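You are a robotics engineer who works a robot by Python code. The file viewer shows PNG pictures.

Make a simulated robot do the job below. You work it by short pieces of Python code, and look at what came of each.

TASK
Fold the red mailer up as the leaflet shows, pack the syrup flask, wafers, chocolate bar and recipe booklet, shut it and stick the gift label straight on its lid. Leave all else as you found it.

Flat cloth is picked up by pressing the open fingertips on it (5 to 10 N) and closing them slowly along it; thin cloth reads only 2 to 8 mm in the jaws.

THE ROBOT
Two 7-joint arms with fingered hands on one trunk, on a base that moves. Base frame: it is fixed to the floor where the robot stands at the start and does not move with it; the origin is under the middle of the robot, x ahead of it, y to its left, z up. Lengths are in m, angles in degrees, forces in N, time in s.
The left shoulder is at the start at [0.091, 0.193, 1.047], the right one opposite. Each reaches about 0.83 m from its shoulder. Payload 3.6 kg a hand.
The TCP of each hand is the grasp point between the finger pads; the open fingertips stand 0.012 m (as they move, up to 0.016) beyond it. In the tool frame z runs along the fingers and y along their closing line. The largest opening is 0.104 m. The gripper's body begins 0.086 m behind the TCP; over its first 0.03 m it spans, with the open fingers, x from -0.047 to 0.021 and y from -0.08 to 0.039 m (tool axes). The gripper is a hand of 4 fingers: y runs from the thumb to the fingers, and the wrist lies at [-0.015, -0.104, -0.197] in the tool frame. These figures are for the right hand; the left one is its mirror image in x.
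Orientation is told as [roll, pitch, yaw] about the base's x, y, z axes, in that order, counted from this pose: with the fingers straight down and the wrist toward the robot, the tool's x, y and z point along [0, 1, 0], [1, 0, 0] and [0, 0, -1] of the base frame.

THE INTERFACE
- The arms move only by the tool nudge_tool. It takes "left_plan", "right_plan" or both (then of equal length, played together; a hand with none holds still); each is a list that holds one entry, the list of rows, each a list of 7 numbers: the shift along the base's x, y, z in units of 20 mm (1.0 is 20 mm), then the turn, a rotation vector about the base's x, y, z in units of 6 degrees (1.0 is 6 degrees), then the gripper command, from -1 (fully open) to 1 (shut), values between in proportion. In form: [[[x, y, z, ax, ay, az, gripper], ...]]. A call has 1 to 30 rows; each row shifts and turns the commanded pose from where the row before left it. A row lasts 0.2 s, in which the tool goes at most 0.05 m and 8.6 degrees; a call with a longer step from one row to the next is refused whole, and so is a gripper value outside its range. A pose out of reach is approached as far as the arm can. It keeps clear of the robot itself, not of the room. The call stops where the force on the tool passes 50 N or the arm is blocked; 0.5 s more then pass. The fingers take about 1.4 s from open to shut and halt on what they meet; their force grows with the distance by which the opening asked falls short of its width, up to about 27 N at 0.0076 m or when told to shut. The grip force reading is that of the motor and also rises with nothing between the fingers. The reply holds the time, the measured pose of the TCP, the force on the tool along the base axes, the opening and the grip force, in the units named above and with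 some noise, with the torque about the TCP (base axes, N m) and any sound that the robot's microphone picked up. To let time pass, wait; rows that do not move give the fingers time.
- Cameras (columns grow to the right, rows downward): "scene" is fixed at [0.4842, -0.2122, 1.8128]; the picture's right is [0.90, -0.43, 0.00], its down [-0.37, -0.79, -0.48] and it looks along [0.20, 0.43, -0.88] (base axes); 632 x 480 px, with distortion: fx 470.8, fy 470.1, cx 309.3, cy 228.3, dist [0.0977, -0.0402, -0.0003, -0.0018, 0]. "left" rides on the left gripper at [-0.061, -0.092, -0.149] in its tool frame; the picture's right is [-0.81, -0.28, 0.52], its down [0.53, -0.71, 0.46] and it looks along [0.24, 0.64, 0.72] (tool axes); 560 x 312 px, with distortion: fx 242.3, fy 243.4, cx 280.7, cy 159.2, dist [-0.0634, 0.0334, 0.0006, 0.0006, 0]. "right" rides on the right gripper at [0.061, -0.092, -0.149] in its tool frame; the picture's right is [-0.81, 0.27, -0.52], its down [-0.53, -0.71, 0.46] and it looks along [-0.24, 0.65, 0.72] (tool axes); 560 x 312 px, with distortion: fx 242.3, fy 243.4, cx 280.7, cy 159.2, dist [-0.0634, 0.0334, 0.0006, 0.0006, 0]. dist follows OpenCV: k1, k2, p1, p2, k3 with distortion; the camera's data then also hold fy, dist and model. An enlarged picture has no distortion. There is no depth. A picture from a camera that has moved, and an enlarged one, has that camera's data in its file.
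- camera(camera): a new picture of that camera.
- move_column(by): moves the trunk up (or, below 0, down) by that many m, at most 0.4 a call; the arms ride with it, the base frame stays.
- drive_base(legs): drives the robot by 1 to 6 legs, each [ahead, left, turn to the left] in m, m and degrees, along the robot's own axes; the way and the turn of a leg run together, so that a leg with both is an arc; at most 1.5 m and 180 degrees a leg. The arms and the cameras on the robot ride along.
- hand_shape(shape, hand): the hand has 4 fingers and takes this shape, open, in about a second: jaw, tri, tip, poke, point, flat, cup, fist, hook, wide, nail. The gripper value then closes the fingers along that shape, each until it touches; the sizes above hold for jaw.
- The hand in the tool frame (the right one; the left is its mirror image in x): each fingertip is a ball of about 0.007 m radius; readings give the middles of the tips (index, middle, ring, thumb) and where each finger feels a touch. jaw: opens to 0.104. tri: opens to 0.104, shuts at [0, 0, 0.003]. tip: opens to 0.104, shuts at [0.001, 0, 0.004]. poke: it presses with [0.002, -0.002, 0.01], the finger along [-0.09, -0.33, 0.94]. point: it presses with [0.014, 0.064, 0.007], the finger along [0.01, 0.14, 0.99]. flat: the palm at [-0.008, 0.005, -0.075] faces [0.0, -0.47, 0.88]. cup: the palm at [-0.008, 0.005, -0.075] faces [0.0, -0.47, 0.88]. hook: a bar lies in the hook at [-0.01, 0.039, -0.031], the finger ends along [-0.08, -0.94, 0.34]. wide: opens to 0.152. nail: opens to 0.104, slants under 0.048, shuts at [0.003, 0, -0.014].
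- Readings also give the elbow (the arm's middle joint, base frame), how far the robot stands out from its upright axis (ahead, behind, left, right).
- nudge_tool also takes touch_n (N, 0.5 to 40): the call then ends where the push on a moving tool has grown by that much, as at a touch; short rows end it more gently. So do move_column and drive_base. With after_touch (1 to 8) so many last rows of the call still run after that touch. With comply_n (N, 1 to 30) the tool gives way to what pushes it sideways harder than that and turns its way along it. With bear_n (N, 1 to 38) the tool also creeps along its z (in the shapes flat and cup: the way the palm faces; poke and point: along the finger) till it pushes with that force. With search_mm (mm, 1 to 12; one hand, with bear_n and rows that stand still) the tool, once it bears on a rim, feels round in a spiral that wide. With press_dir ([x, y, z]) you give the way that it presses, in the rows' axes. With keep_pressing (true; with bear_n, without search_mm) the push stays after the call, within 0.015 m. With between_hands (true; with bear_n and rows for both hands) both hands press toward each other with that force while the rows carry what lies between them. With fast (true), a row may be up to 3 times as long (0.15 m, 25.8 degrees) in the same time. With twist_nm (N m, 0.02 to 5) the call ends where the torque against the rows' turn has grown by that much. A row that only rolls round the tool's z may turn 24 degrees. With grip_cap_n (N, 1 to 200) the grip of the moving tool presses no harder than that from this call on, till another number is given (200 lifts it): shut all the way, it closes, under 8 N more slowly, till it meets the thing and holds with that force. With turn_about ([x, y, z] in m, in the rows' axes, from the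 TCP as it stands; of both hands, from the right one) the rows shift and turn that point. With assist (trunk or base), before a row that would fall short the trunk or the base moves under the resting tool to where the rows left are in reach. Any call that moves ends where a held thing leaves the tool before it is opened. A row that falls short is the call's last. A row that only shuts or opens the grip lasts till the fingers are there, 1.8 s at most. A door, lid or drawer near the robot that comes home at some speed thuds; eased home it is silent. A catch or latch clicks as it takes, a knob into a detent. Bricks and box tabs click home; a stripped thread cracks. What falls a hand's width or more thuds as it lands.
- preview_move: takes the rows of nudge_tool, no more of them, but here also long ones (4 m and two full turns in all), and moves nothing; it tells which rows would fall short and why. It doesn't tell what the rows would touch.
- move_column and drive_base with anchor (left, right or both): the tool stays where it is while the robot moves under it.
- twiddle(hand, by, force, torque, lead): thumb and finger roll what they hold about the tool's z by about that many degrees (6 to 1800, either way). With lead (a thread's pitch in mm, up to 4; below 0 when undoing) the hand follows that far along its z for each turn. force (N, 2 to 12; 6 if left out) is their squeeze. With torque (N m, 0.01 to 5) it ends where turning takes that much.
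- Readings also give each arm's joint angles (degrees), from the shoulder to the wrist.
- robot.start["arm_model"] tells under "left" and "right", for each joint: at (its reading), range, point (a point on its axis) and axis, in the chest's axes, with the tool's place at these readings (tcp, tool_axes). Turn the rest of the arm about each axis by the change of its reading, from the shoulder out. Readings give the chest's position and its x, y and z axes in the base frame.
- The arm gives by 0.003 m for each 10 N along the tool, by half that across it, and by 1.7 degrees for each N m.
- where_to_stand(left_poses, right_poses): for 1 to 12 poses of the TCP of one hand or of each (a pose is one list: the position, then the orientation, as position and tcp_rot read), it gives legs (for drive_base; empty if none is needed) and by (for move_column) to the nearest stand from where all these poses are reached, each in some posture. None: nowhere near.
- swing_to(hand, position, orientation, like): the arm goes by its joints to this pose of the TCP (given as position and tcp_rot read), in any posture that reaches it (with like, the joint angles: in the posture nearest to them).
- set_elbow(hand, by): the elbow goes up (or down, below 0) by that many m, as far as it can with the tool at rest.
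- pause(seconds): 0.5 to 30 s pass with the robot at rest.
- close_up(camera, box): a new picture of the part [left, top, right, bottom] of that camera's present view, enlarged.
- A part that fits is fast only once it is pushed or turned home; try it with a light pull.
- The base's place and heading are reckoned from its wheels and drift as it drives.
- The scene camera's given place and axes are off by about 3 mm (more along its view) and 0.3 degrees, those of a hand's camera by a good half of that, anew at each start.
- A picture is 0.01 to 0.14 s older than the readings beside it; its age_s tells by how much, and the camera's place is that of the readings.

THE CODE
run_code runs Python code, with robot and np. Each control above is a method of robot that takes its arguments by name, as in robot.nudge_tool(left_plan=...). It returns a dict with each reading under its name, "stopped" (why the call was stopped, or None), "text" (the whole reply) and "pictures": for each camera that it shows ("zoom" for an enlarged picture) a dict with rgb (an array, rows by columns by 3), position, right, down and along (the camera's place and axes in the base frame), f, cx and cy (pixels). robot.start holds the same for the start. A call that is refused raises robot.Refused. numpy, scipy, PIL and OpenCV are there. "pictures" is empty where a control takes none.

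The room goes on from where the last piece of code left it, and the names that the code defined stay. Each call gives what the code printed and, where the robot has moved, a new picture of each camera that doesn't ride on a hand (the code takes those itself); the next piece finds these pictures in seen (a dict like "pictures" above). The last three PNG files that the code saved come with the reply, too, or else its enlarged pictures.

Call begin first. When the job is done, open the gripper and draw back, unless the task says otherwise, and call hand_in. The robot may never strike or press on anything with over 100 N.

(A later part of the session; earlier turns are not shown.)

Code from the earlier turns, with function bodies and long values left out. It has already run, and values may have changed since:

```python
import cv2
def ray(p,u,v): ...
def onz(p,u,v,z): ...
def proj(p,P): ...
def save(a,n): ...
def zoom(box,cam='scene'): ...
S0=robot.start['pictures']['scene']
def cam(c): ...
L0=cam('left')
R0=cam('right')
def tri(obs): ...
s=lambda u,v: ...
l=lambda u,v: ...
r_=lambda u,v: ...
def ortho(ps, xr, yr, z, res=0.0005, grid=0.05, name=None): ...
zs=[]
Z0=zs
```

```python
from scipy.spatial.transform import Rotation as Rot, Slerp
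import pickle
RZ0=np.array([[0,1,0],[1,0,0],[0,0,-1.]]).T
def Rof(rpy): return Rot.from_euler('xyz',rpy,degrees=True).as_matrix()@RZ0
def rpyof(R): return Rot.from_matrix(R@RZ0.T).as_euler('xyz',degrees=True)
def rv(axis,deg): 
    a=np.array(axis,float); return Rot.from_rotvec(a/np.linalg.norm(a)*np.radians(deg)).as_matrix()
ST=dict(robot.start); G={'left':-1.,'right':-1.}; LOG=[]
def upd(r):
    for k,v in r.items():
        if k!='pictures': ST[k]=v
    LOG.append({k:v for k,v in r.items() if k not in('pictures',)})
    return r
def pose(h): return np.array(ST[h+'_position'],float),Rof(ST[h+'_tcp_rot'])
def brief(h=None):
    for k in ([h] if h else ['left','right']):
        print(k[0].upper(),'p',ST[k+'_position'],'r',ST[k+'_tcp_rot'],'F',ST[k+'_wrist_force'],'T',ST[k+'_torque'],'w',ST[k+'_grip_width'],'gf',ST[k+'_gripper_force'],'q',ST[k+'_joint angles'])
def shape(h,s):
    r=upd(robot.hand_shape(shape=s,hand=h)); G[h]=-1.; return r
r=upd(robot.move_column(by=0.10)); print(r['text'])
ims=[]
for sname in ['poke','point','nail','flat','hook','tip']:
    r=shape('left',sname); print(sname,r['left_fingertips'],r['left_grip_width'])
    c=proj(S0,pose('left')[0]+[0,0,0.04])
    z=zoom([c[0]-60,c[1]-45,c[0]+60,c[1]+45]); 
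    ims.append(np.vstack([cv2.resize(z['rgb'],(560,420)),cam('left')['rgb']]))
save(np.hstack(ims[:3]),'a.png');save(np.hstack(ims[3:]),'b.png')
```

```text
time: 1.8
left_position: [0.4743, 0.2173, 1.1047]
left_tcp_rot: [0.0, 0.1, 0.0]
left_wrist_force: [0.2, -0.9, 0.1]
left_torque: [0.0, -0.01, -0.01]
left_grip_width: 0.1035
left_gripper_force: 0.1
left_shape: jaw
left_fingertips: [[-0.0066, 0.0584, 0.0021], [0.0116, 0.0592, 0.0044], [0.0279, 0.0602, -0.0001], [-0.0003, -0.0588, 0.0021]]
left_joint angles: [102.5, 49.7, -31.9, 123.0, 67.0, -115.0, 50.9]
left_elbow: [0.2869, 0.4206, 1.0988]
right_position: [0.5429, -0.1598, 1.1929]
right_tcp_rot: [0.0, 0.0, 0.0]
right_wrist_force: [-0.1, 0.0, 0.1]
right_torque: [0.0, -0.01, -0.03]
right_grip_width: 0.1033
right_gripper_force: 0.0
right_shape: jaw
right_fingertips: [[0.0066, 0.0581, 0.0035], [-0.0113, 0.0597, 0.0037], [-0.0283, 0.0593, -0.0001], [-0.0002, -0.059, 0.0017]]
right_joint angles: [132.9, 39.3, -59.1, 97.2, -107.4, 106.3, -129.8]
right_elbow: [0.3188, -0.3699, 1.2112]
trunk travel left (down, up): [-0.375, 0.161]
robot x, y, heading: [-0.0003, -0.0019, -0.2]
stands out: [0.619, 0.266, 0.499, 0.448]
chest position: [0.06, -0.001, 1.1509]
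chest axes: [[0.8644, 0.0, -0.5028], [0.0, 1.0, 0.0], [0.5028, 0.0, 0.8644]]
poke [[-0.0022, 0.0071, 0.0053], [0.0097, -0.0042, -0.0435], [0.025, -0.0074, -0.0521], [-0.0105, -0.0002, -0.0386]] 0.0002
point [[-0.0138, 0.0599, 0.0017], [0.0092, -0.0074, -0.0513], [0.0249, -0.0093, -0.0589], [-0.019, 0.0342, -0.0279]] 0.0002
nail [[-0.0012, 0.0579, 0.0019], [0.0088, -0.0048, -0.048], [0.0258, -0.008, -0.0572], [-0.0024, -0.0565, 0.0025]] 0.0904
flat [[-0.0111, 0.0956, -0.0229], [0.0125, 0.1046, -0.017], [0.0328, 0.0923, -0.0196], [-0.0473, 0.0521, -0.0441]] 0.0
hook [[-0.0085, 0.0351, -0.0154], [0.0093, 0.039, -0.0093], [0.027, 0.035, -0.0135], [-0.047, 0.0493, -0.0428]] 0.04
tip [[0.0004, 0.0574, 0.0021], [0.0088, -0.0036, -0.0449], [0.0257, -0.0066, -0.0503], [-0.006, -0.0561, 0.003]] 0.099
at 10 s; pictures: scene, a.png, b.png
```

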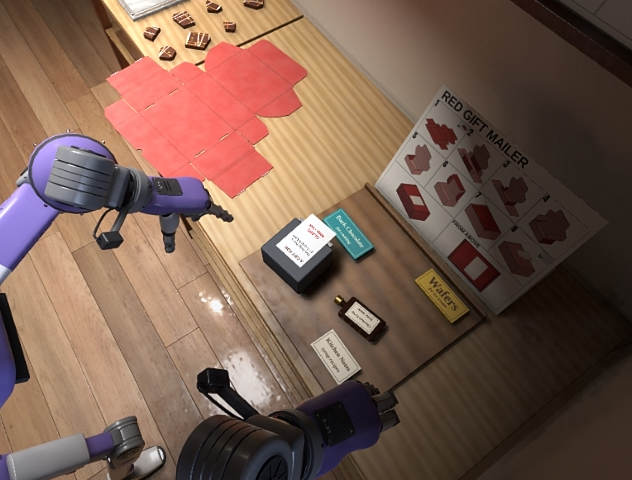

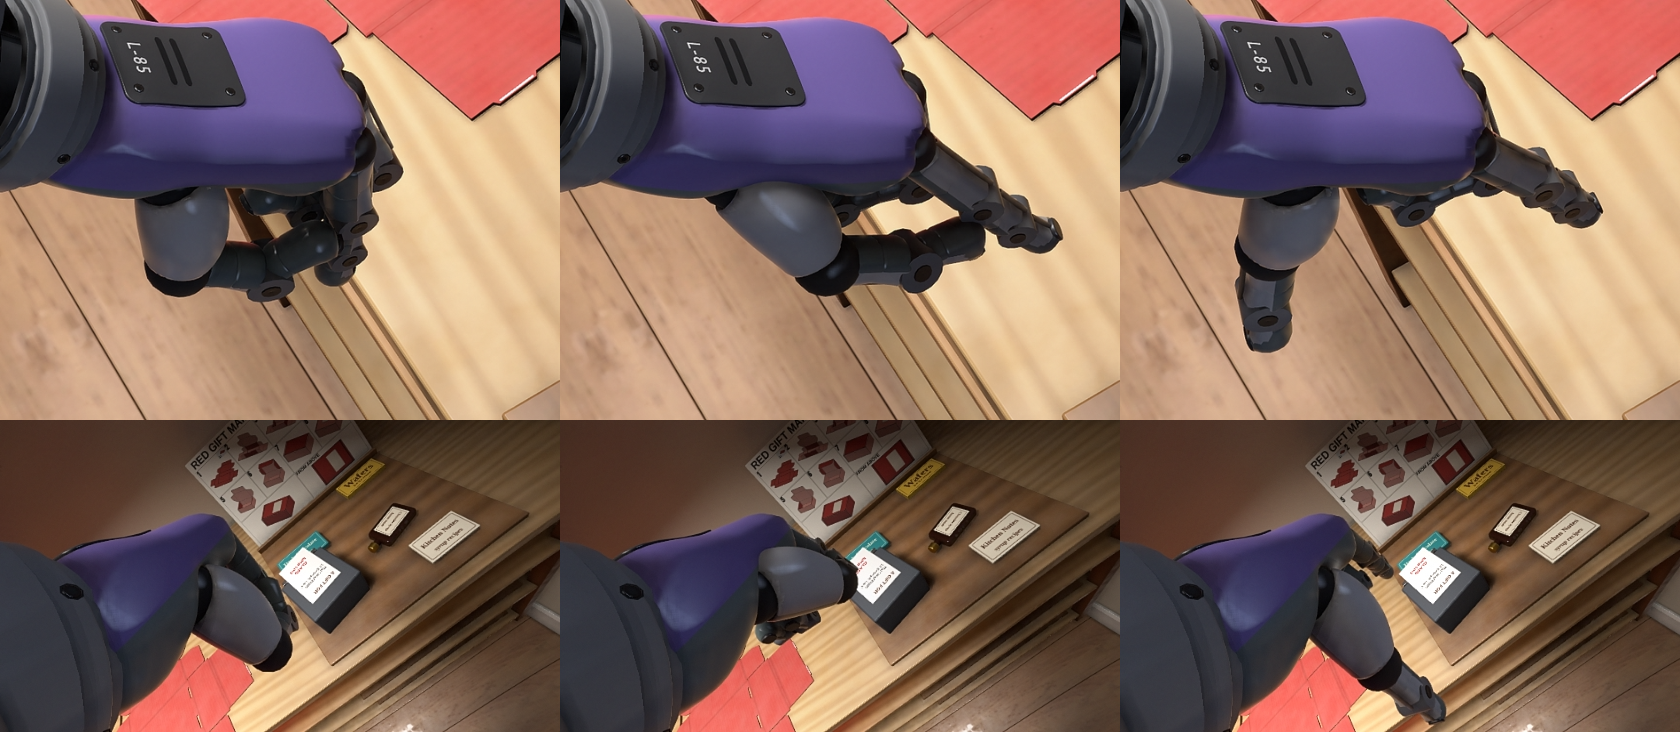

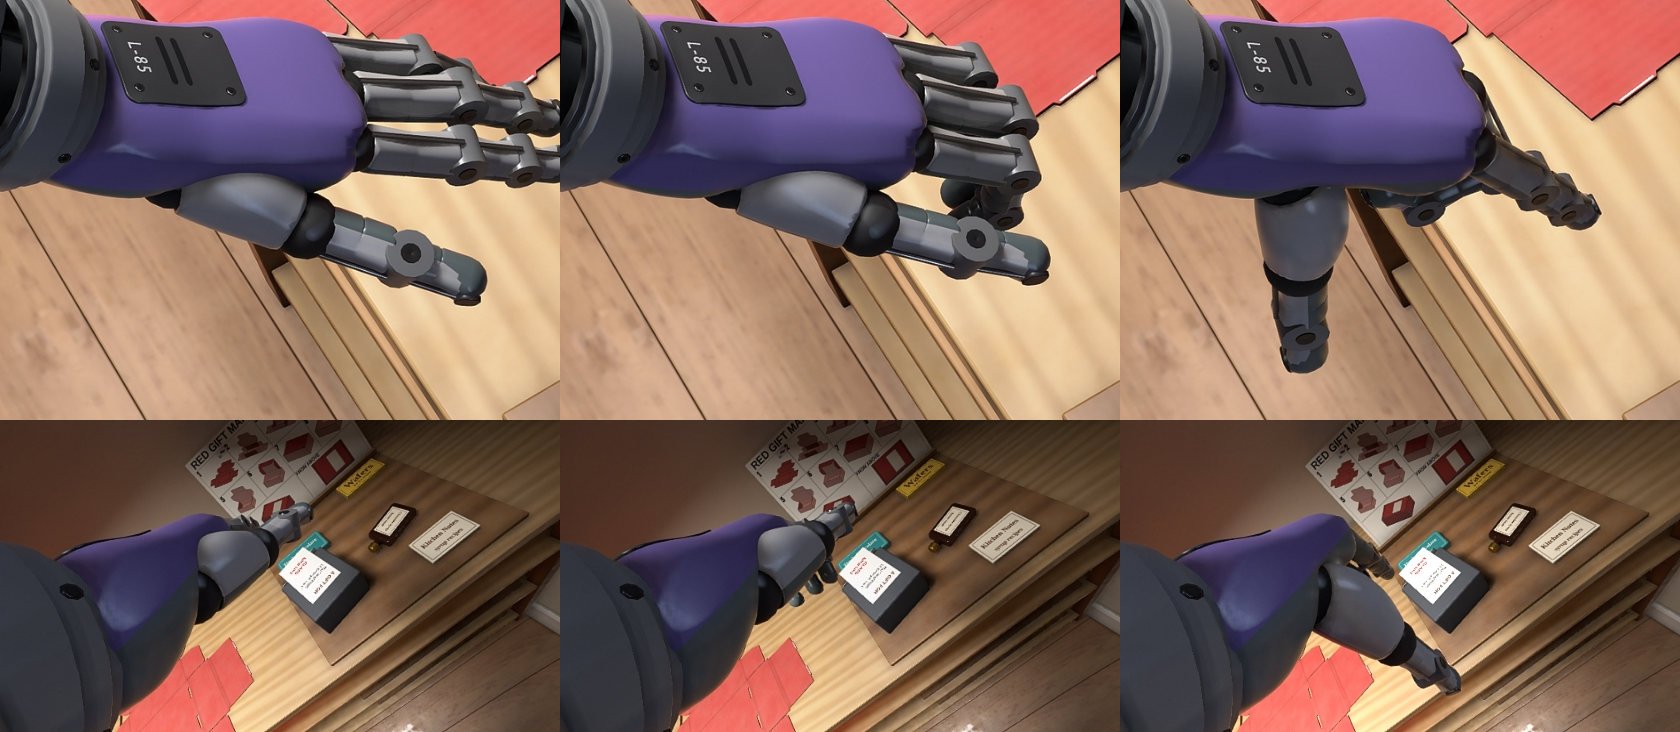

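```python
def rows_from(h,wps,start=None):
    p,R=pose(h) if start is None else start
    rows=[]
    for w in wps:
        p1,R1=np.array(w[0],float),w[1]; g=w[2] if len(w)>2 and w[2] is not None else G[h]
        rows.append([float(x) for x in list((p1-p)/0.02)+list(Rot.from_matrix(R1@R.T).as_rotvec(degrees=True)/6)+[g]])
        p,R=p1,R1
    return rows
def interp(p0,R0,p1,R1,n,pt=None):
    # straight line of the tool point pt
    pt=np.zeros(3) if pt is None else np.array(pt,float)
    a=p0+R0@pt;b=p1+R1@pt; w=Rot.from_matrix(R1@R0.T).as_rotvec(); out=[]
    for i in range(1,n+1):
        t=i/n;R=Rot.from_rotvec(w*t).as_matrix()@R0
        out.append((a+(b-a)*t-R@pt,R))
    return out
def nsteps(p0,R0,p1,R1,step,astep):
    return max(1,int(np.ceil(max(np.linalg.norm(p1-p0)/step,Rot.from_matrix(R1@R0.T).magnitude()*57.3/astep)-1e-6)))
def report(r):
    t=r['text']; known=('time','left_','right_','trunk travel','robot x','stands out','chest ')
    ex=[x for x in t.split('\n') if x and not x.startswith(known) or 'touch' in x]
    if r.get('stopped'): print('STOPPED:',r['stopped'])
    for x in ex:
        if not(r.get('stopped') and r['stopped'] in x): print('  >',x)
def run(plans,**kw):
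    # plans: {hand:[(p,R,g)...]}
    n=len(next(iter(plans.values())))
    rows={h:rows_from(h,w) for h,w in plans.items()}
    i=0;r=None
    while i<n:
        if i>0:
            rows2={h:rows_from(h,w[i:i+30]) for h,w in plans.items()}
        else: rows2={h:rows[h][:30] for h in rows}
        r=upd(robot.nudge_tool(**{h+'_plan':[rows2[h]] for h in rows2},**kw))
        for h in rows2: G[h]=rows2[h][-1][6]
        report(r)
        if r.get('stopped'): break
        i+=30
    return r
def go(h,p=None,R=None,g=None,step=0.03,astep=7,pt=None,hold=0,**kw):
    p0,R0=pose(h)
    if R is None: R=R0
    elif np.shape(R)==(3,): R=Rof(R)
    if p is None: p=p0+(R0@pt if pt is not None else 0)
    p=np.array(p,float)
    if pt is not None: p=p-R@np.array(pt)
    n=nsteps(p0,R0,p,R,step,astep)
    w=[(a,b,g) for a,b in interp(p0,R0,p,R,n,pt)]
    w+= [w[-1]]*hold
    return run({h:w},**kw)
def rel(h,d,**kw): return go(h,pose(h)[0]+np.array(d,float),**kw)
def grip(h,g,n=1,**kw):
    r=upd(robot.nudge_tool(**{h+'_plan':[[[0,0,0,0,0,0,g]]*n]},**kw));G[h]=g;report(r);return r
shape('left','jaw')
r=upd(robot.drive_base(legs=[[0,0,9],[0.05,0.60,0]])); print(r['text'])
```

```text
time: 17.6
left_position: [0.3915, 0.8789, 1.1053]
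left_tcp_rot: [-0.1, 0.0, 9.3]
left_wrist_force: [0.0, 0.2, 0.0]
left_torque: [0.02, 0.01, 0.01]
left_grip_width: 0.1027
left_gripper_force: 0.1
left_shape: jaw
left_fingertips: [[-0.0058, 0.0586, 0.0026], [0.0105, 0.0584, 0.0044], [0.027, 0.0603, 0.0005], [-0.0002, -0.0589, 0.0018]]
left_joint angles: [102.6, 49.7, -31.9, 123.0, 67.0, -115.1, 50.9]
left_elbow: [0.1746, 1.0484, 1.0985]
right_position: [0.5189, 0.52, 1.1936]
right_tcp_rot: [0.0, -0.3, 9.4]
right_wrist_force: [-0.1, -0.7, 0.1]
right_torque: [-0.02, 0.02, 0.0]
right_grip_width: 0.1033
right_gripper_force: 0.0
right_shape: jaw
right_fingertips: [[0.0066, 0.0581, 0.0035], [-0.0113, 0.0597, 0.0037], [-0.0283, 0.0593, -0.0001], [-0.0002, -0.059, 0.0017]]
right_joint angles: [133.0, 39.2, -59.1, 97.1, -107.4, 106.3, -129.8]
right_elbow: [0.3367, 0.2733, 1.2119]
trunk travel left (down, up): [-0.374, 0.163]
robot x, y, heading: [-0.0406, 0.5875, 9.0]
stands out: [0.619, 0.267, 0.499, 0.447]
chest position: [0.0156, 0.5984, 1.1499]
chest axes: [[0.8531, 0.1396, -0.5027], [-0.1616, 0.9869, -0.0002], [0.496, 0.0814, 0.8645]]
at 18 s; pictures: scene
```

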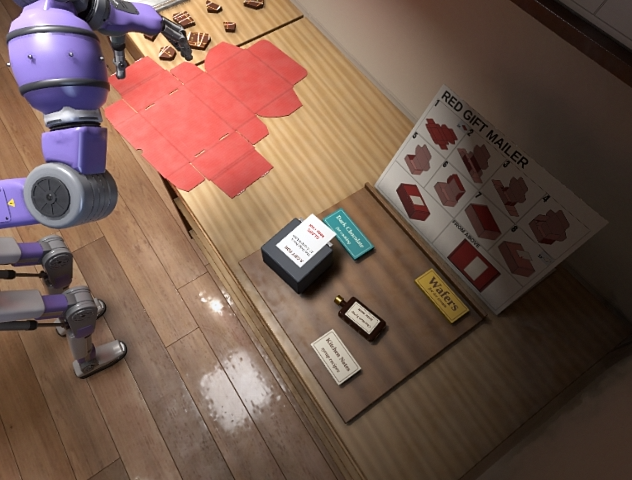

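```python
def big(p,k=2): return cv2.resize(p['rgb'],None,fx=k,fy=k,interpolation=cv2.INTER_CUBIC)
L1=cam('left');R1=cam('right')
save(np.vstack([big(L1),big(R1)]),'a.png')
ortho([L1],(0.35,1.0),(0.38,1.08),0.808,0.0007,name='b.png')
ortho([R1],(0.35,1.0),(0.38,1.08),0.808,0.0007,name='c.png');
```

```text
at 18 s; pictures: a.png, b.png, c.png
```

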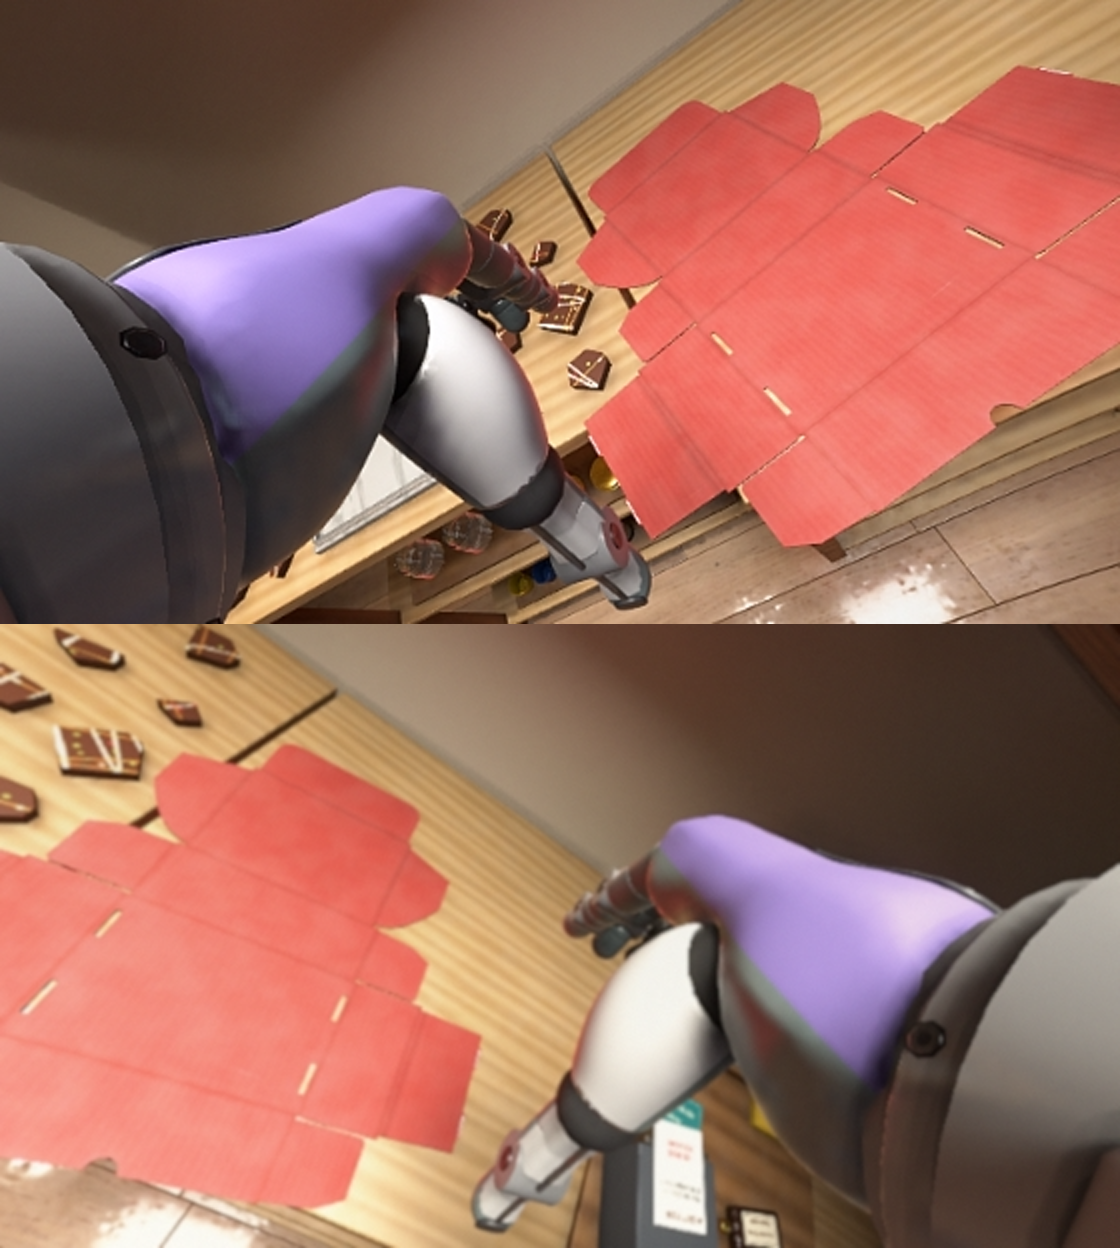

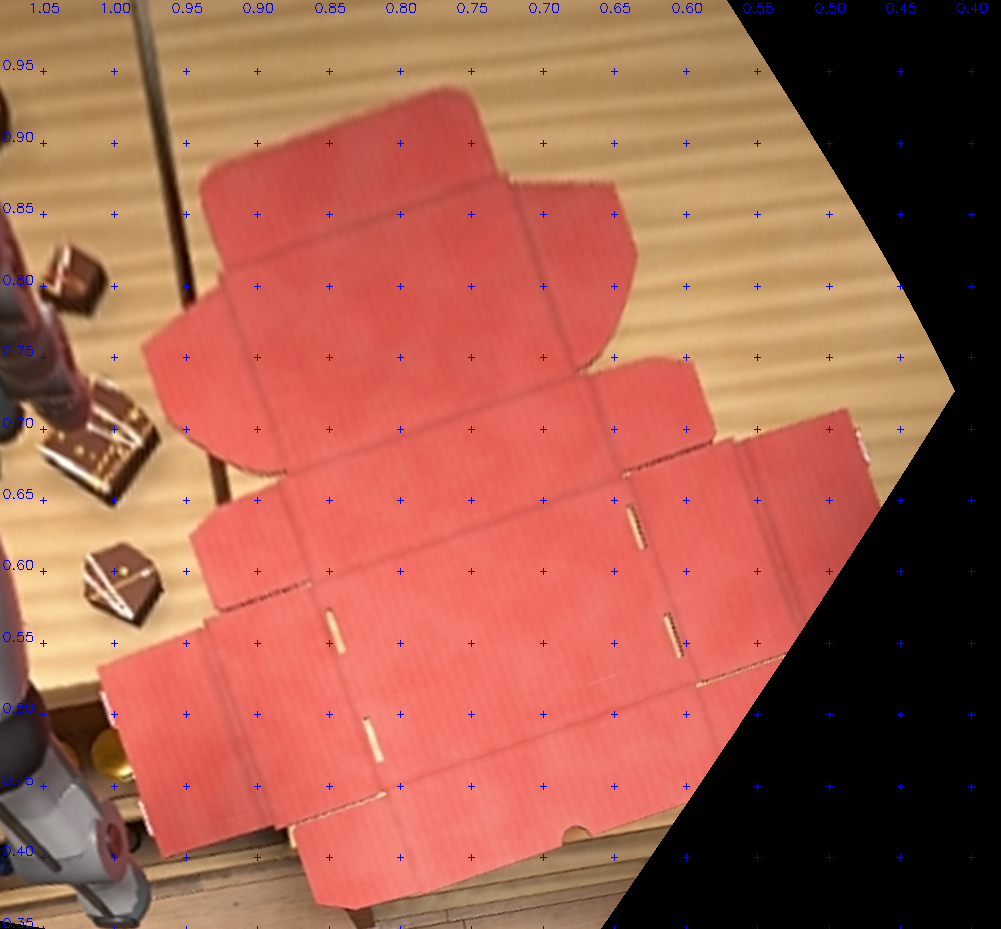

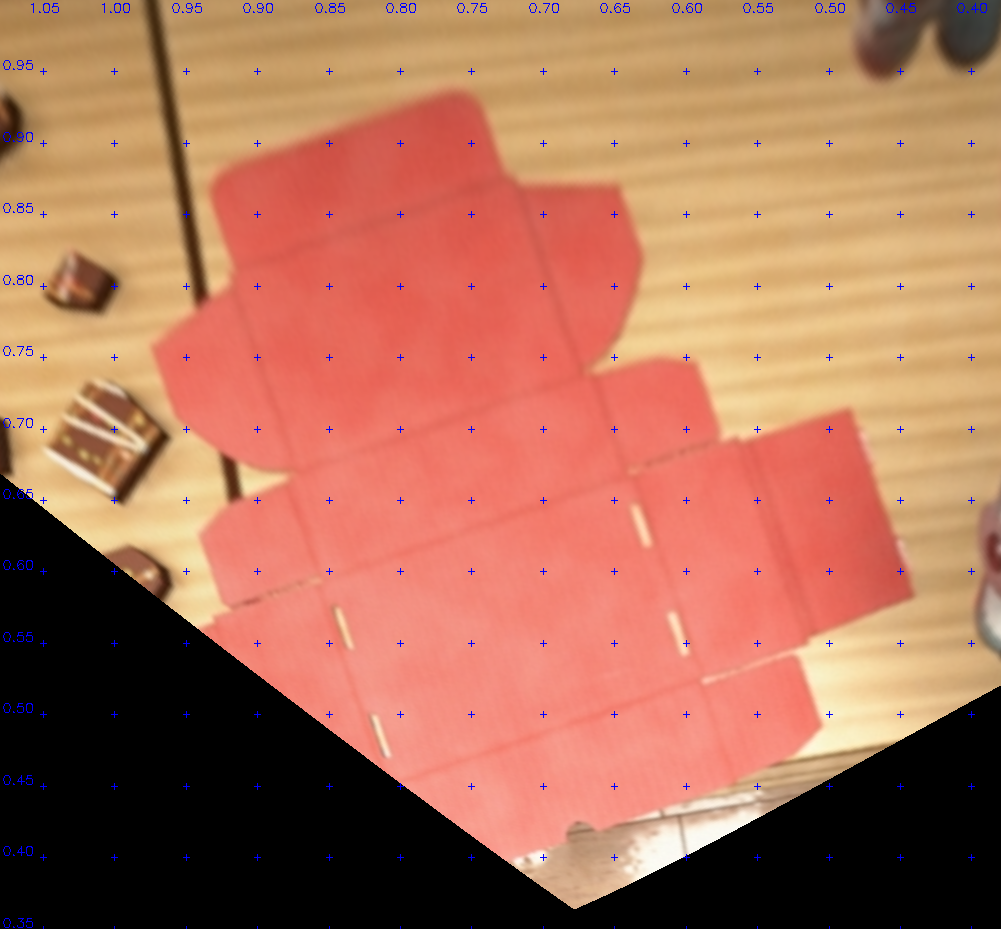

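```python
r=shape('right','poke'); print(r['right_fingertips'])
def tips(h):
    p,R=pose(h); return p+np.array(ST[h+'_fingertips'])@R.T
go('right',[0.60,0.40,0.86],[0,0,15]); brief('right'); print(tips('right')[0])
r=go('right',[0.60,0.40,0.80],step=0.002,touch_n=1.5); brief('right'); print(tips('right')[0]); print(r['text'])
```

```text
[[0.0014, 0.0063, 0.0045], [-0.0084, -0.0037, -0.0415], [-0.0248, -0.0066, -0.0529], [0.0109, 0.0022, -0.0382]]
  > right joints allow a turn about the tool's z of: [140.0, -10.0]
R p [0.6015, 0.3991, 0.8589] r [0.1, 0.4, 14.7] F [0.3, 0.9, 0.4] T [-0.01, 0.02, -0.01] w 0.0002 gf 0.1 q [96.9, 59.5, -73.1, 94.0, -121.3, 55.6, -145.8]
[0.5995 0.4015 0.856 ]
STOPPED: stopped in row 27 (right hand): the force on the tool changed by as much as was asked; the commanded pose now lies on the row's line, as far along as the tool got
  > right_touch: [[0.0051, 0.0019, 0.0099], -, -, -]
  > right joints allow a turn about the tool's z of: [130.0, -10.0]
R p [0.6009, 0.3991, 0.81] r [0.1, 0.3, 14.6] F [-0.3, 0.8, 0.0] T [0.03, -0.01, 0.03] w 0.0002 gf 0.1 q [92.0, 57.8, -74.4, 90.8, -125.3, 49.8, -144.5]
[0.5988 0.4022 0.8081]
time: 28.4
left_position: [0.3915, 0.8787, 1.1054]
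left_tcp_rot: [-0.1, 0.0, 9.3]
left_wrist_force: [0.5, 1.2, 0.0]
left_torque: [0.05, 0.02, -0.02]
left_grip_width: 0.1027
left_gripper_force: 0.1
left_shape: jaw
left_fingertips: [[-0.0058, 0.0586, 0.0026], [0.0105, 0.0584, 0.0044], [0.027, 0.0603, 0.0005], [-0.0002, -0.0589, 0.0018]]
left_joint angles: [102.6, 49.7, -31.9, 122.9, 67.1, -115.1, 50.9]
left_elbow: [0.1746, 1.0484, 1.0985]
right_position: [0.6009, 0.3991, 0.81]
right_tcp_rot: [0.1, 0.3, 14.6]
right_wrist_force: [-0.3, 0.8, 0.0]
right_torque: [0.03, -0.01, 0.03]
right_grip_width: 0.0002
right_gripper_force: 0.1
right_shape: poke
right_fingertips: [[0.0035, -0.0012, 0.0019], [-0.0084, -0.004, -0.0465], [-0.0245, -0.0065, -0.055], [0.0057, -0.003, -0.0411]]
right_touch: [[0.0051, 0.0019, 0.0099], -, -, -]
right_joint angles: [92.0, 57.8, -74.4, 90.8, -125.3, 49.8, -144.5]
right_elbow: [0.2723, 0.1948, 1.0562]
right joints allow a turn about the tool's z of: [130.0, -10.0]
trunk travel left (down, up): [-0.373, 0.163]
robot x, y, heading: [-0.0406, 0.5875, 9.0]
stands out: [0.648, 0.267, 0.498, 0.512]
chest position: [0.0156, 0.5982, 1.1498]
chest axes: [[0.8531, 0.1396, -0.5028], [-0.1616, 0.9869, 0.0], [0.4962, 0.0813, 0.8644]]
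stopped in row 27 (right hand): the force on the tool changed by as much as was asked; the commanded pose now lies on the row's line, as far along as the tool got
at 28 s; pictures: scene
```

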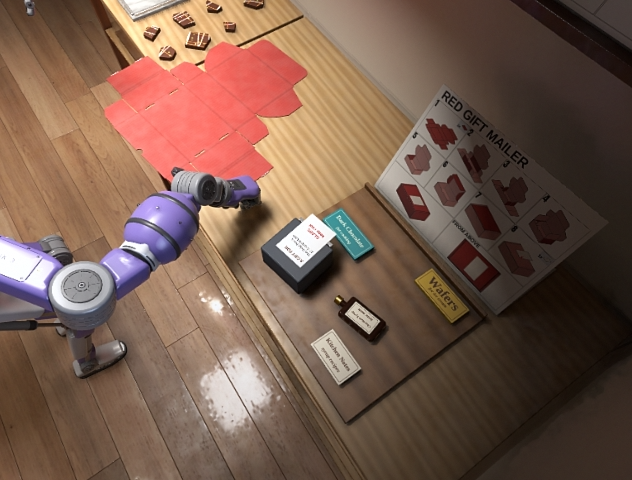

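```python
def report(r):
    t=r['text']; known=('time','left_','right_','trunk travel','robot x','stands out','chest ','left joints allow','right joints allow')
    ex=[x for x in t.split('\n') if x and (not x.startswith(known) or '_touch' in x)]
    if r.get('stopped'): print('STOPPED:',r['stopped'][:110])
    for x in ex:
        if not(r.get('stopped') and r['stopped'] in x): print('  >',x)
rel('right',[0,0,0.06])
go('right',[0.57,0.70,0.85],[0,0,30]); 
r=go('right',[0.57,0.70,0.80],step=0.002,touch_n=1.5); brief('right'); print(ST['right_fingertips'])
R2=cam('right')
rel('right',[0,0,0.12]); R3=cam('right')
go('right',[0.45,0.35,1.05],[0,0,15]); brief('right')
save(np.vstack([big(R2),big(R3)]),'a.png')
def ortho_f(ps,o,yaw,ur,vr,z,res=0.0005,grid=0.05,name=None):
    # frame: a = ahead (up in picture), b = left
    c,s_=np.cos(np.radians(yaw)),np.sin(np.radians(yaw))
    xs=np.arange(ur[1],ur[0],-res); ys=np.arange(vr[1],vr[0],-res)
    Y,X=np.meshgrid(ys,xs); P=np.stack([o[0]+c*X-s_*Y,o[1]+s_*X+c*Y,np.full_like(X,z)],-1)
    out=np.zeros(X.shape+(3,),np.uint8)
    for p in ps:
        uv=proj(p,P).astype(np.float32)
        im=cv2.remap(p['rgb'],uv[...,0],uv[...,1],cv2.INTER_CUBIC)
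        m=(uv[...,0]>2)&(uv[...,0]<p['rgb'].shape[1]-3)&(uv[...,1]>2)&(uv[...,1]<p['rgb'].shape[0]-3)&((P-p['position'])@p['along']>0)
        out[m]=im[m]
    if grid:
        for x in np.arange(np.ceil(ur[0]/grid)*grid,ur[1],grid):
            v=int(round((ur[1]-x)/res)); cv2.putText(out,'%.2f'%x,(2,v-2),0,0.45,(0,0,255),1)
            for y in np.arange(np.ceil(vr[0]/grid)*grid,vr[1],grid):
                u=int(round((vr[1]-y)/res)); cv2.drawMarker(out,(u,v),(0,0,255),cv2.MARKER_CROSS,7,1)
        for y in np.arange(np.ceil(vr[0]/grid)*grid,vr[1],grid):
            u=int(round((vr[1]-y)/res)); cv2.putText(out,'%.2f'%y,(u-15,12),0,0.45,(0,0,255),1)
    if name: save(out,name)
    return out
ortho_f([S0]+Z0,(0.556,0.735),18.2,(-0.18,0.40),(-0.31,0.31),0.803,0.0004,name='b.png');
```

```text
STOPPED: stopped in row 20 (right hand): the force on the tool changed by as much as was asked; the commanded pose now 
R p [0.571, 0.7012, 0.8121] r [-0.2, -0.1, 29.9] F [0.8, -0.4, 0.4] T [-0.03, 0.0, -0.02] w 0.0002 gf 0.1 q [97.4, 19.5, -79.3, 80.0, -136.8, 60.7, -135.1]
[[0.0032, -0.0011, 0.0019], [-0.0084, -0.004, -0.0465], [-0.0245, -0.0065, -0.055], [0.0057, -0.003, -0.0411]]
R p [0.4488, 0.3506, 1.0505] r [0.2, 0.0, 14.9] F [0.0, -0.2, 0.6] T [0.0, 0.0, 0.02] w 0.0002 gf 0.1 q [109.1, 85.8, -55.7, 126.3, -98.0, 78.7, -144.5]
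at 41 s; pictures: scene, a.png, b.png
```

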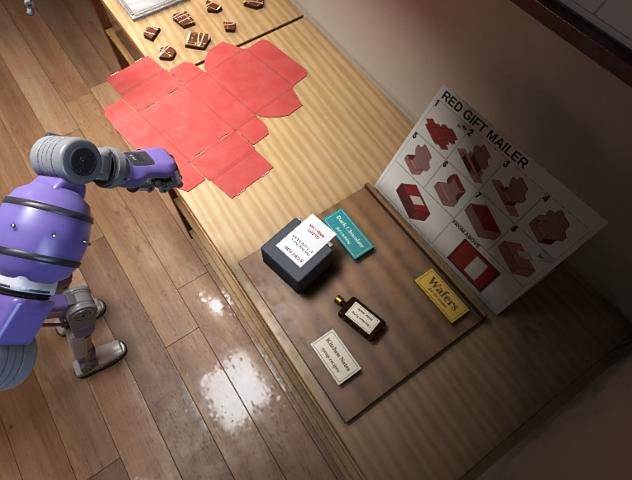

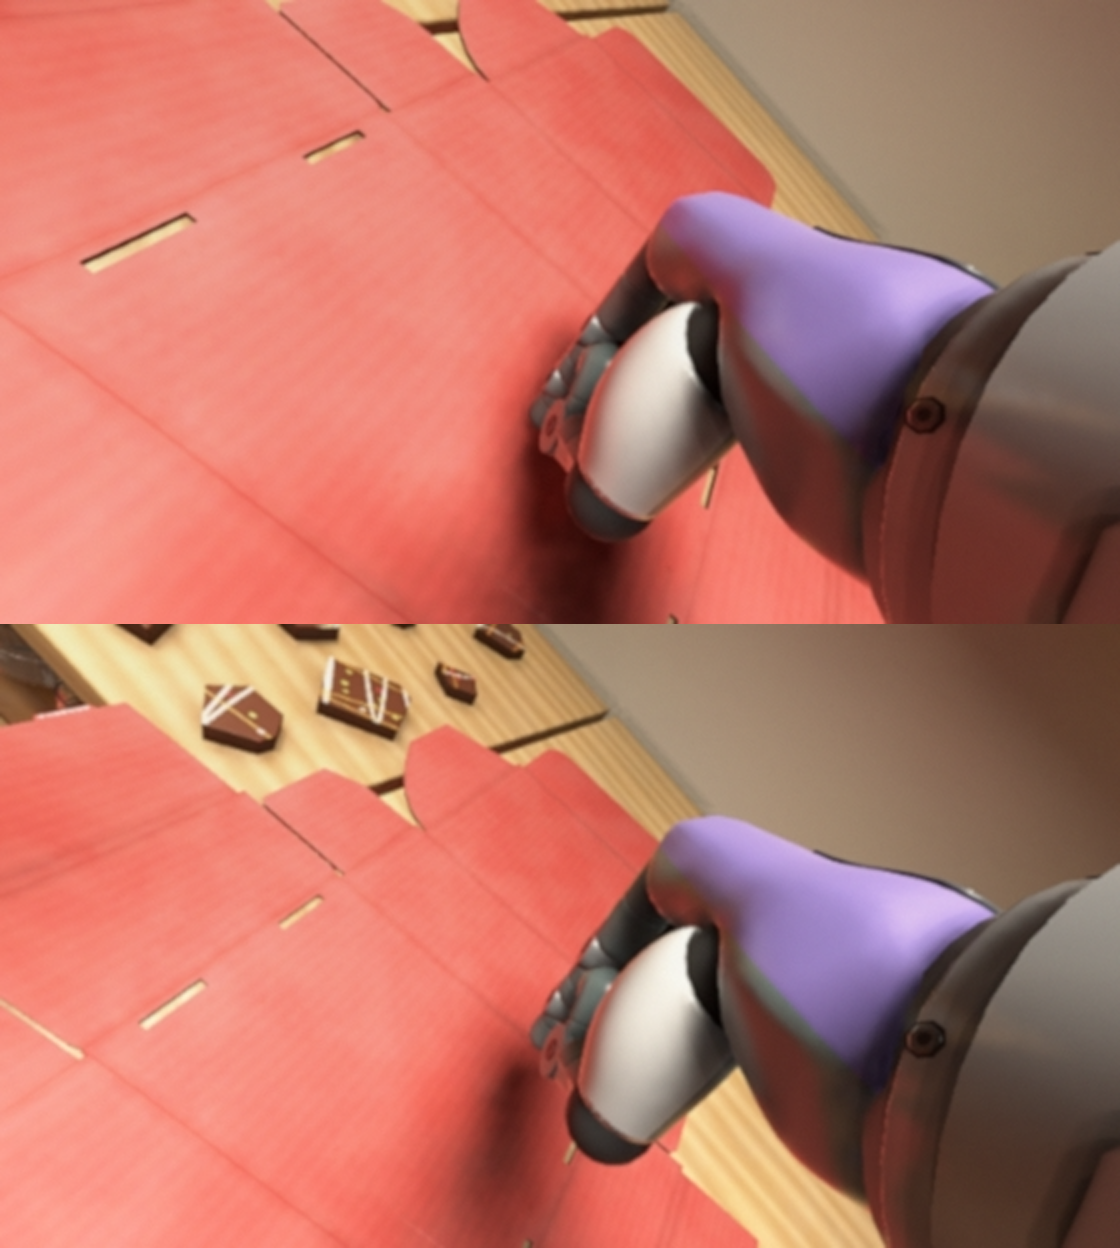

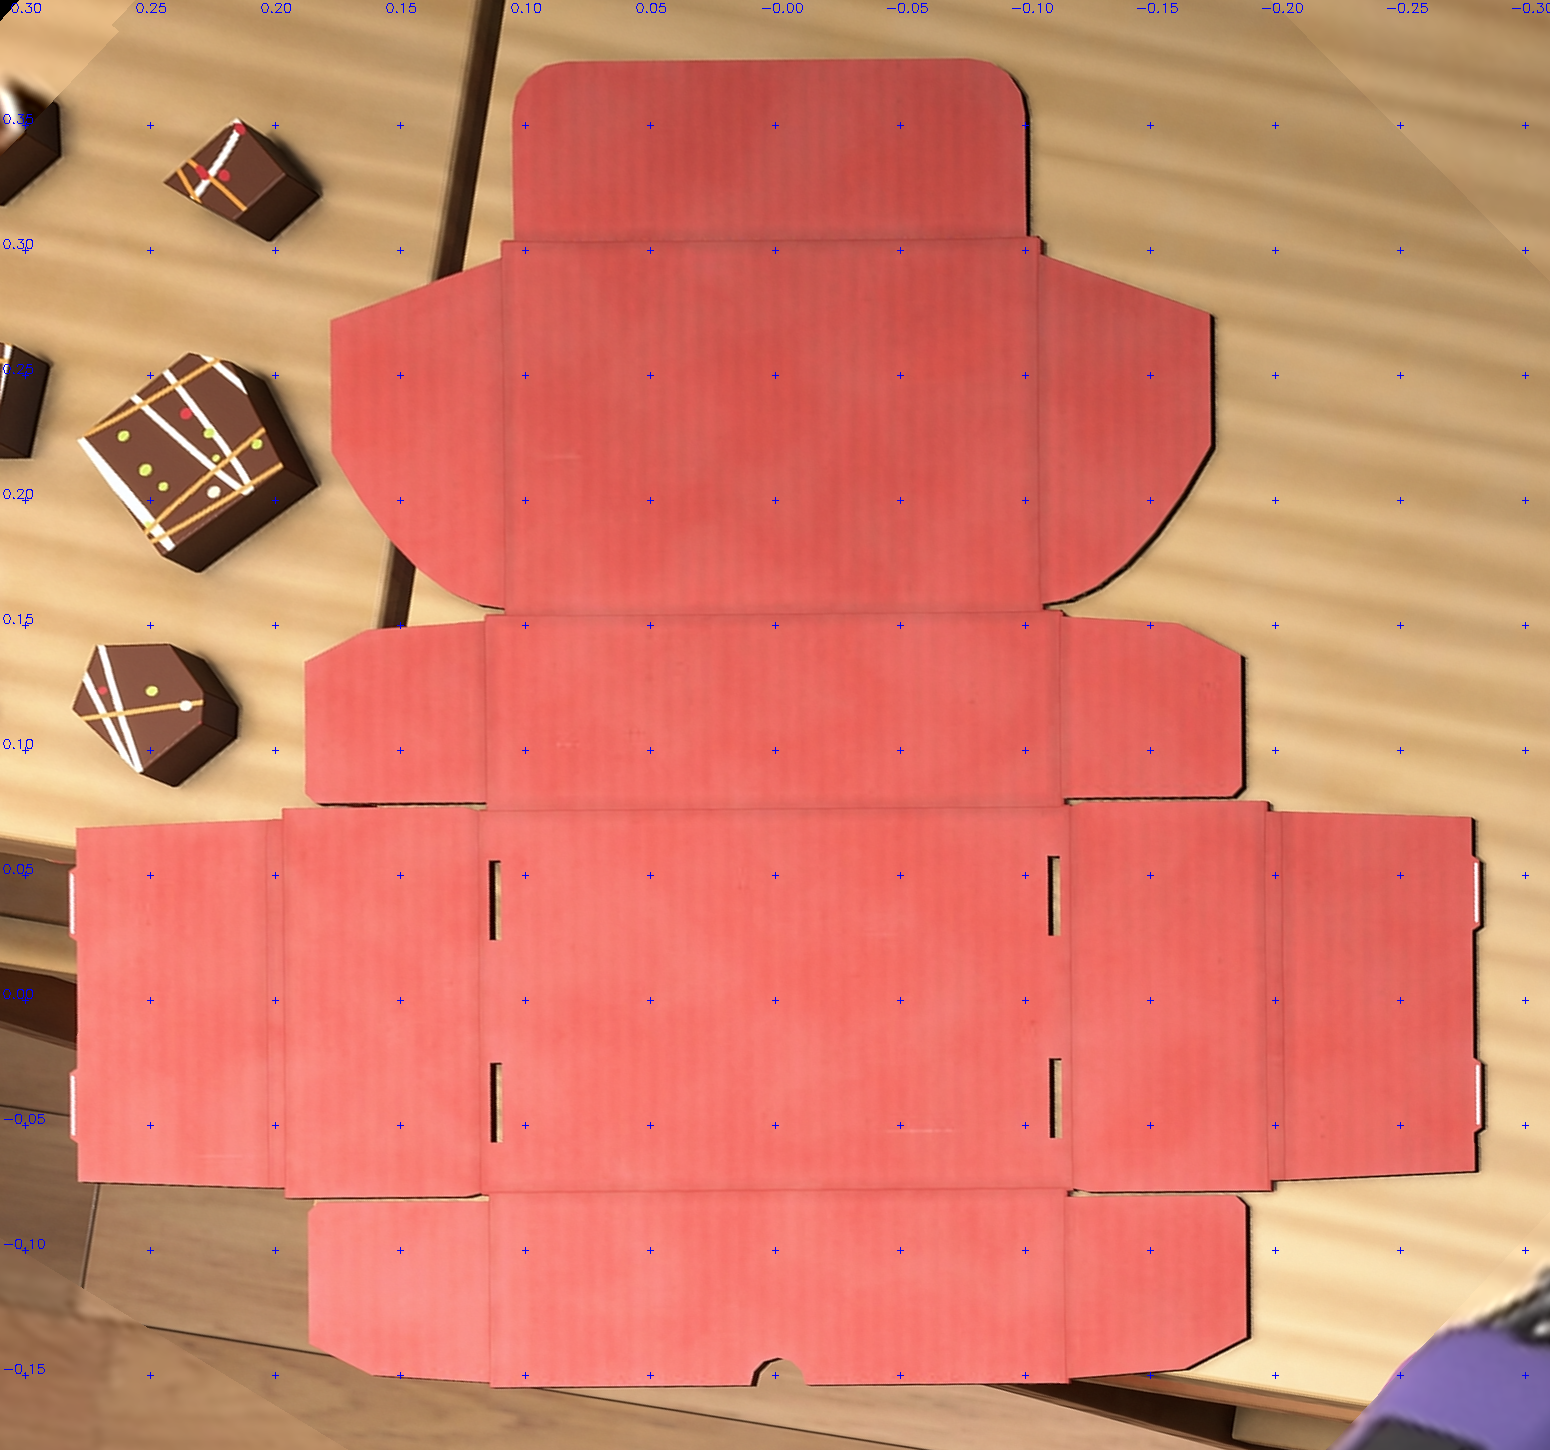

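```python
ZT=0.800; ZB=0.802
A_=0.0763;B_=0.118;HW=0.078
def mir(poly): return [(a,-b) for a,b in poly]
def fl(poly): return [(-a,b) for a,b in poly]
earB=[(A_+.003,.115),(A_+.003,.183),(A_+.007,.1875),(A_+.060,.1875),(A_+.072,.163),(A_+.075,.115)]
wingL=[(.157,.107),(.158,.117),(.165,.134),(.176,.147),(.195,.162),(.221,.176),(.2725,.176),(.297,.107)]
PAN={ # name:(parent,point on hinge,(axis a,b),polygon)
'base':(None,None,None,[(-A_,-B_),(-A_,B_),(A_,B_),(A_,-B_)]),
'F':('base',(-A_,0),(0,1),[(-A_,-.115),(-A_,.115),(-A_-HW,.115),(-A_-HW,.011),(-A_-HW+.008,.008),(-A_-HW+.011,0),(-A_-HW+.008,-.008),(-A_-HW,-.011),(-A_-HW,-.115)]),
'B':('base',(A_,0),(0,-1),[(A_,-.115),(A_,.115),(A_+HW,.115),(A_+HW,-.115)]),
'FL':('F',(0,.115),(1,0),fl(earB)),'FR':('F',(0,-.115),(-1,0),mir(fl(earB))),
'BL':('B',(0,.115),(1,0),earB),'BR':('B',(0,-.115),(-1,0),mir(earB)),
'lid':('B',(A_+HW,0),(0,-1),[(A_+HW,-.107),(A_+HW,.107),(.304,.107),(.304,-.107)]),
'tuck':('lid',(.304,0),(0,-1),[(.304,-.1025),(.304,.1025),(.355,.1025),(.367,.099),(.373,.092),(.376,.08),(.376,-.08),(.373,-.092),(.367,-.099),(.355,-.1025)]),
'WL':('lid',(0,.107),(1,0),wingL),'WR':('lid',(0,-.107),(-1,0),mir(wingL))}
for s_,sg in (('L',1),('R',-1)):
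    f=(lambda x:x) if sg>0 else mir
    PAN['S'+s_]=('base',(0,sg*B_),(sg,0),f([(-.078,B_),(.078,B_),(.078,.197),(-.078,.197)]))
    PAN['T'+s_]=('S'+s_,(0,sg*.197),(sg,0),f([(-.074,.197),(.074,.197),(.074,.2028),(-.074,.2028)]))
    PAN['I'+s_]=('T'+s_,(0,sg*.2028),(sg,0),f([(-.0735,.2028),(.0735,.2028),(.0707,.279),(.055,.279),(.053,.282),(.027,.282),(.025,.279),(-.025,.279),(-.027,.282),(-.053,.282),(-.055,.279),(-.0707,.279)]))
BOX=dict(x=0.556,y=0.735,yaw=18.6,z=0.801,rx=0.,ry=0.); ANG={k:0. for k in PAN if k!='base'}
def Tbox(B=None):
    B=B or BOX; T=np.eye(4);T[:3,:3]=rv([0,0,1],B['yaw'])@rv([0,1,0],B['ry'])@rv([1,0,0],B['rx']);T[:3,3]=[B['x'],B['y'],B['z']];return T
def Tpan(n,B=None,An=None):
    An=An or ANG
    if n=='base': return Tbox(B)
    par,pt,ax,_=PAN[n]; R=rv([ax[0],ax[1],0],An[n]); o=np.array([pt[0],pt[1],0.]);T=np.eye(4);T[:3,:3]=R;T[:3,3]=o-R@o
    return Tpan(par,B,An)@T
def ppt(n,a,b,h=0.,B=None,An=None): return (Tpan(n,B,An)@np.array([a,b,h,1.]))[:3]
def W(a,b,z): # box frame -> world, z above table
    p=ppt('base',a,b);p[2]=ZT+z;return p
def toB(P):
    q=np.linalg.inv(Tbox())@np.append(P,1); return np.array([q[0],q[1],P[2]-ZT])
def RB(rpy): return rv([0,0,1],BOX['yaw'])@Rof(rpy)
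SLOTS=[[(sa*.0248,sb*.1097),(sa*.0562,sb*.1097),(sa*.0562,sb*.1143),(sa*.0248,sb*.1143)] for sa in(1,-1) for sb in(1,-1)]
def overlay(p,k=2,B=None,An=None,h=0.0005,col=(0,255,255),only=None):
    im=big(p,k).copy()
    items=[(n,PAN[n][3]) for n in PAN if only is None or n in only]+[('base',s) for s in SLOTS]
    for n,poly in items:
        T=Tpan(n,B,An);poly=np.array(poly+[poly[0]])
        for i in range(len(poly)-1):
            t=np.linspace(0,1,8)[:,None];q=poly[i]*(1-t)+poly[i+1]*t
            P=np.c_[q,np.full(8,h),np.ones(8)]@T.T;P=P[:,:3]
            d=(P-p['position']); zz=d@p['along']
            if np.any(zz/np.linalg.norm(d,axis=1)<0.5): continue
            uv=(proj(p,P)+.5)*k-.5
            cv2.polylines(im,[np.round(uv*16).astype(np.int32)],False,col,1,cv2.LINE_AA,4)
    return im
zz=zoom([95,25,325,205])
save(overlay(zz,2.4),'a.png'); save(np.vstack([overlay(L1,2.5),overlay(R1,2.5)]),'b.png');save(np.vstack([overlay(R2,2.5),overlay(R3,2.5)]),'c.png')
```

```text
at 41 s; pictures: a.png, b.png, c.png
```

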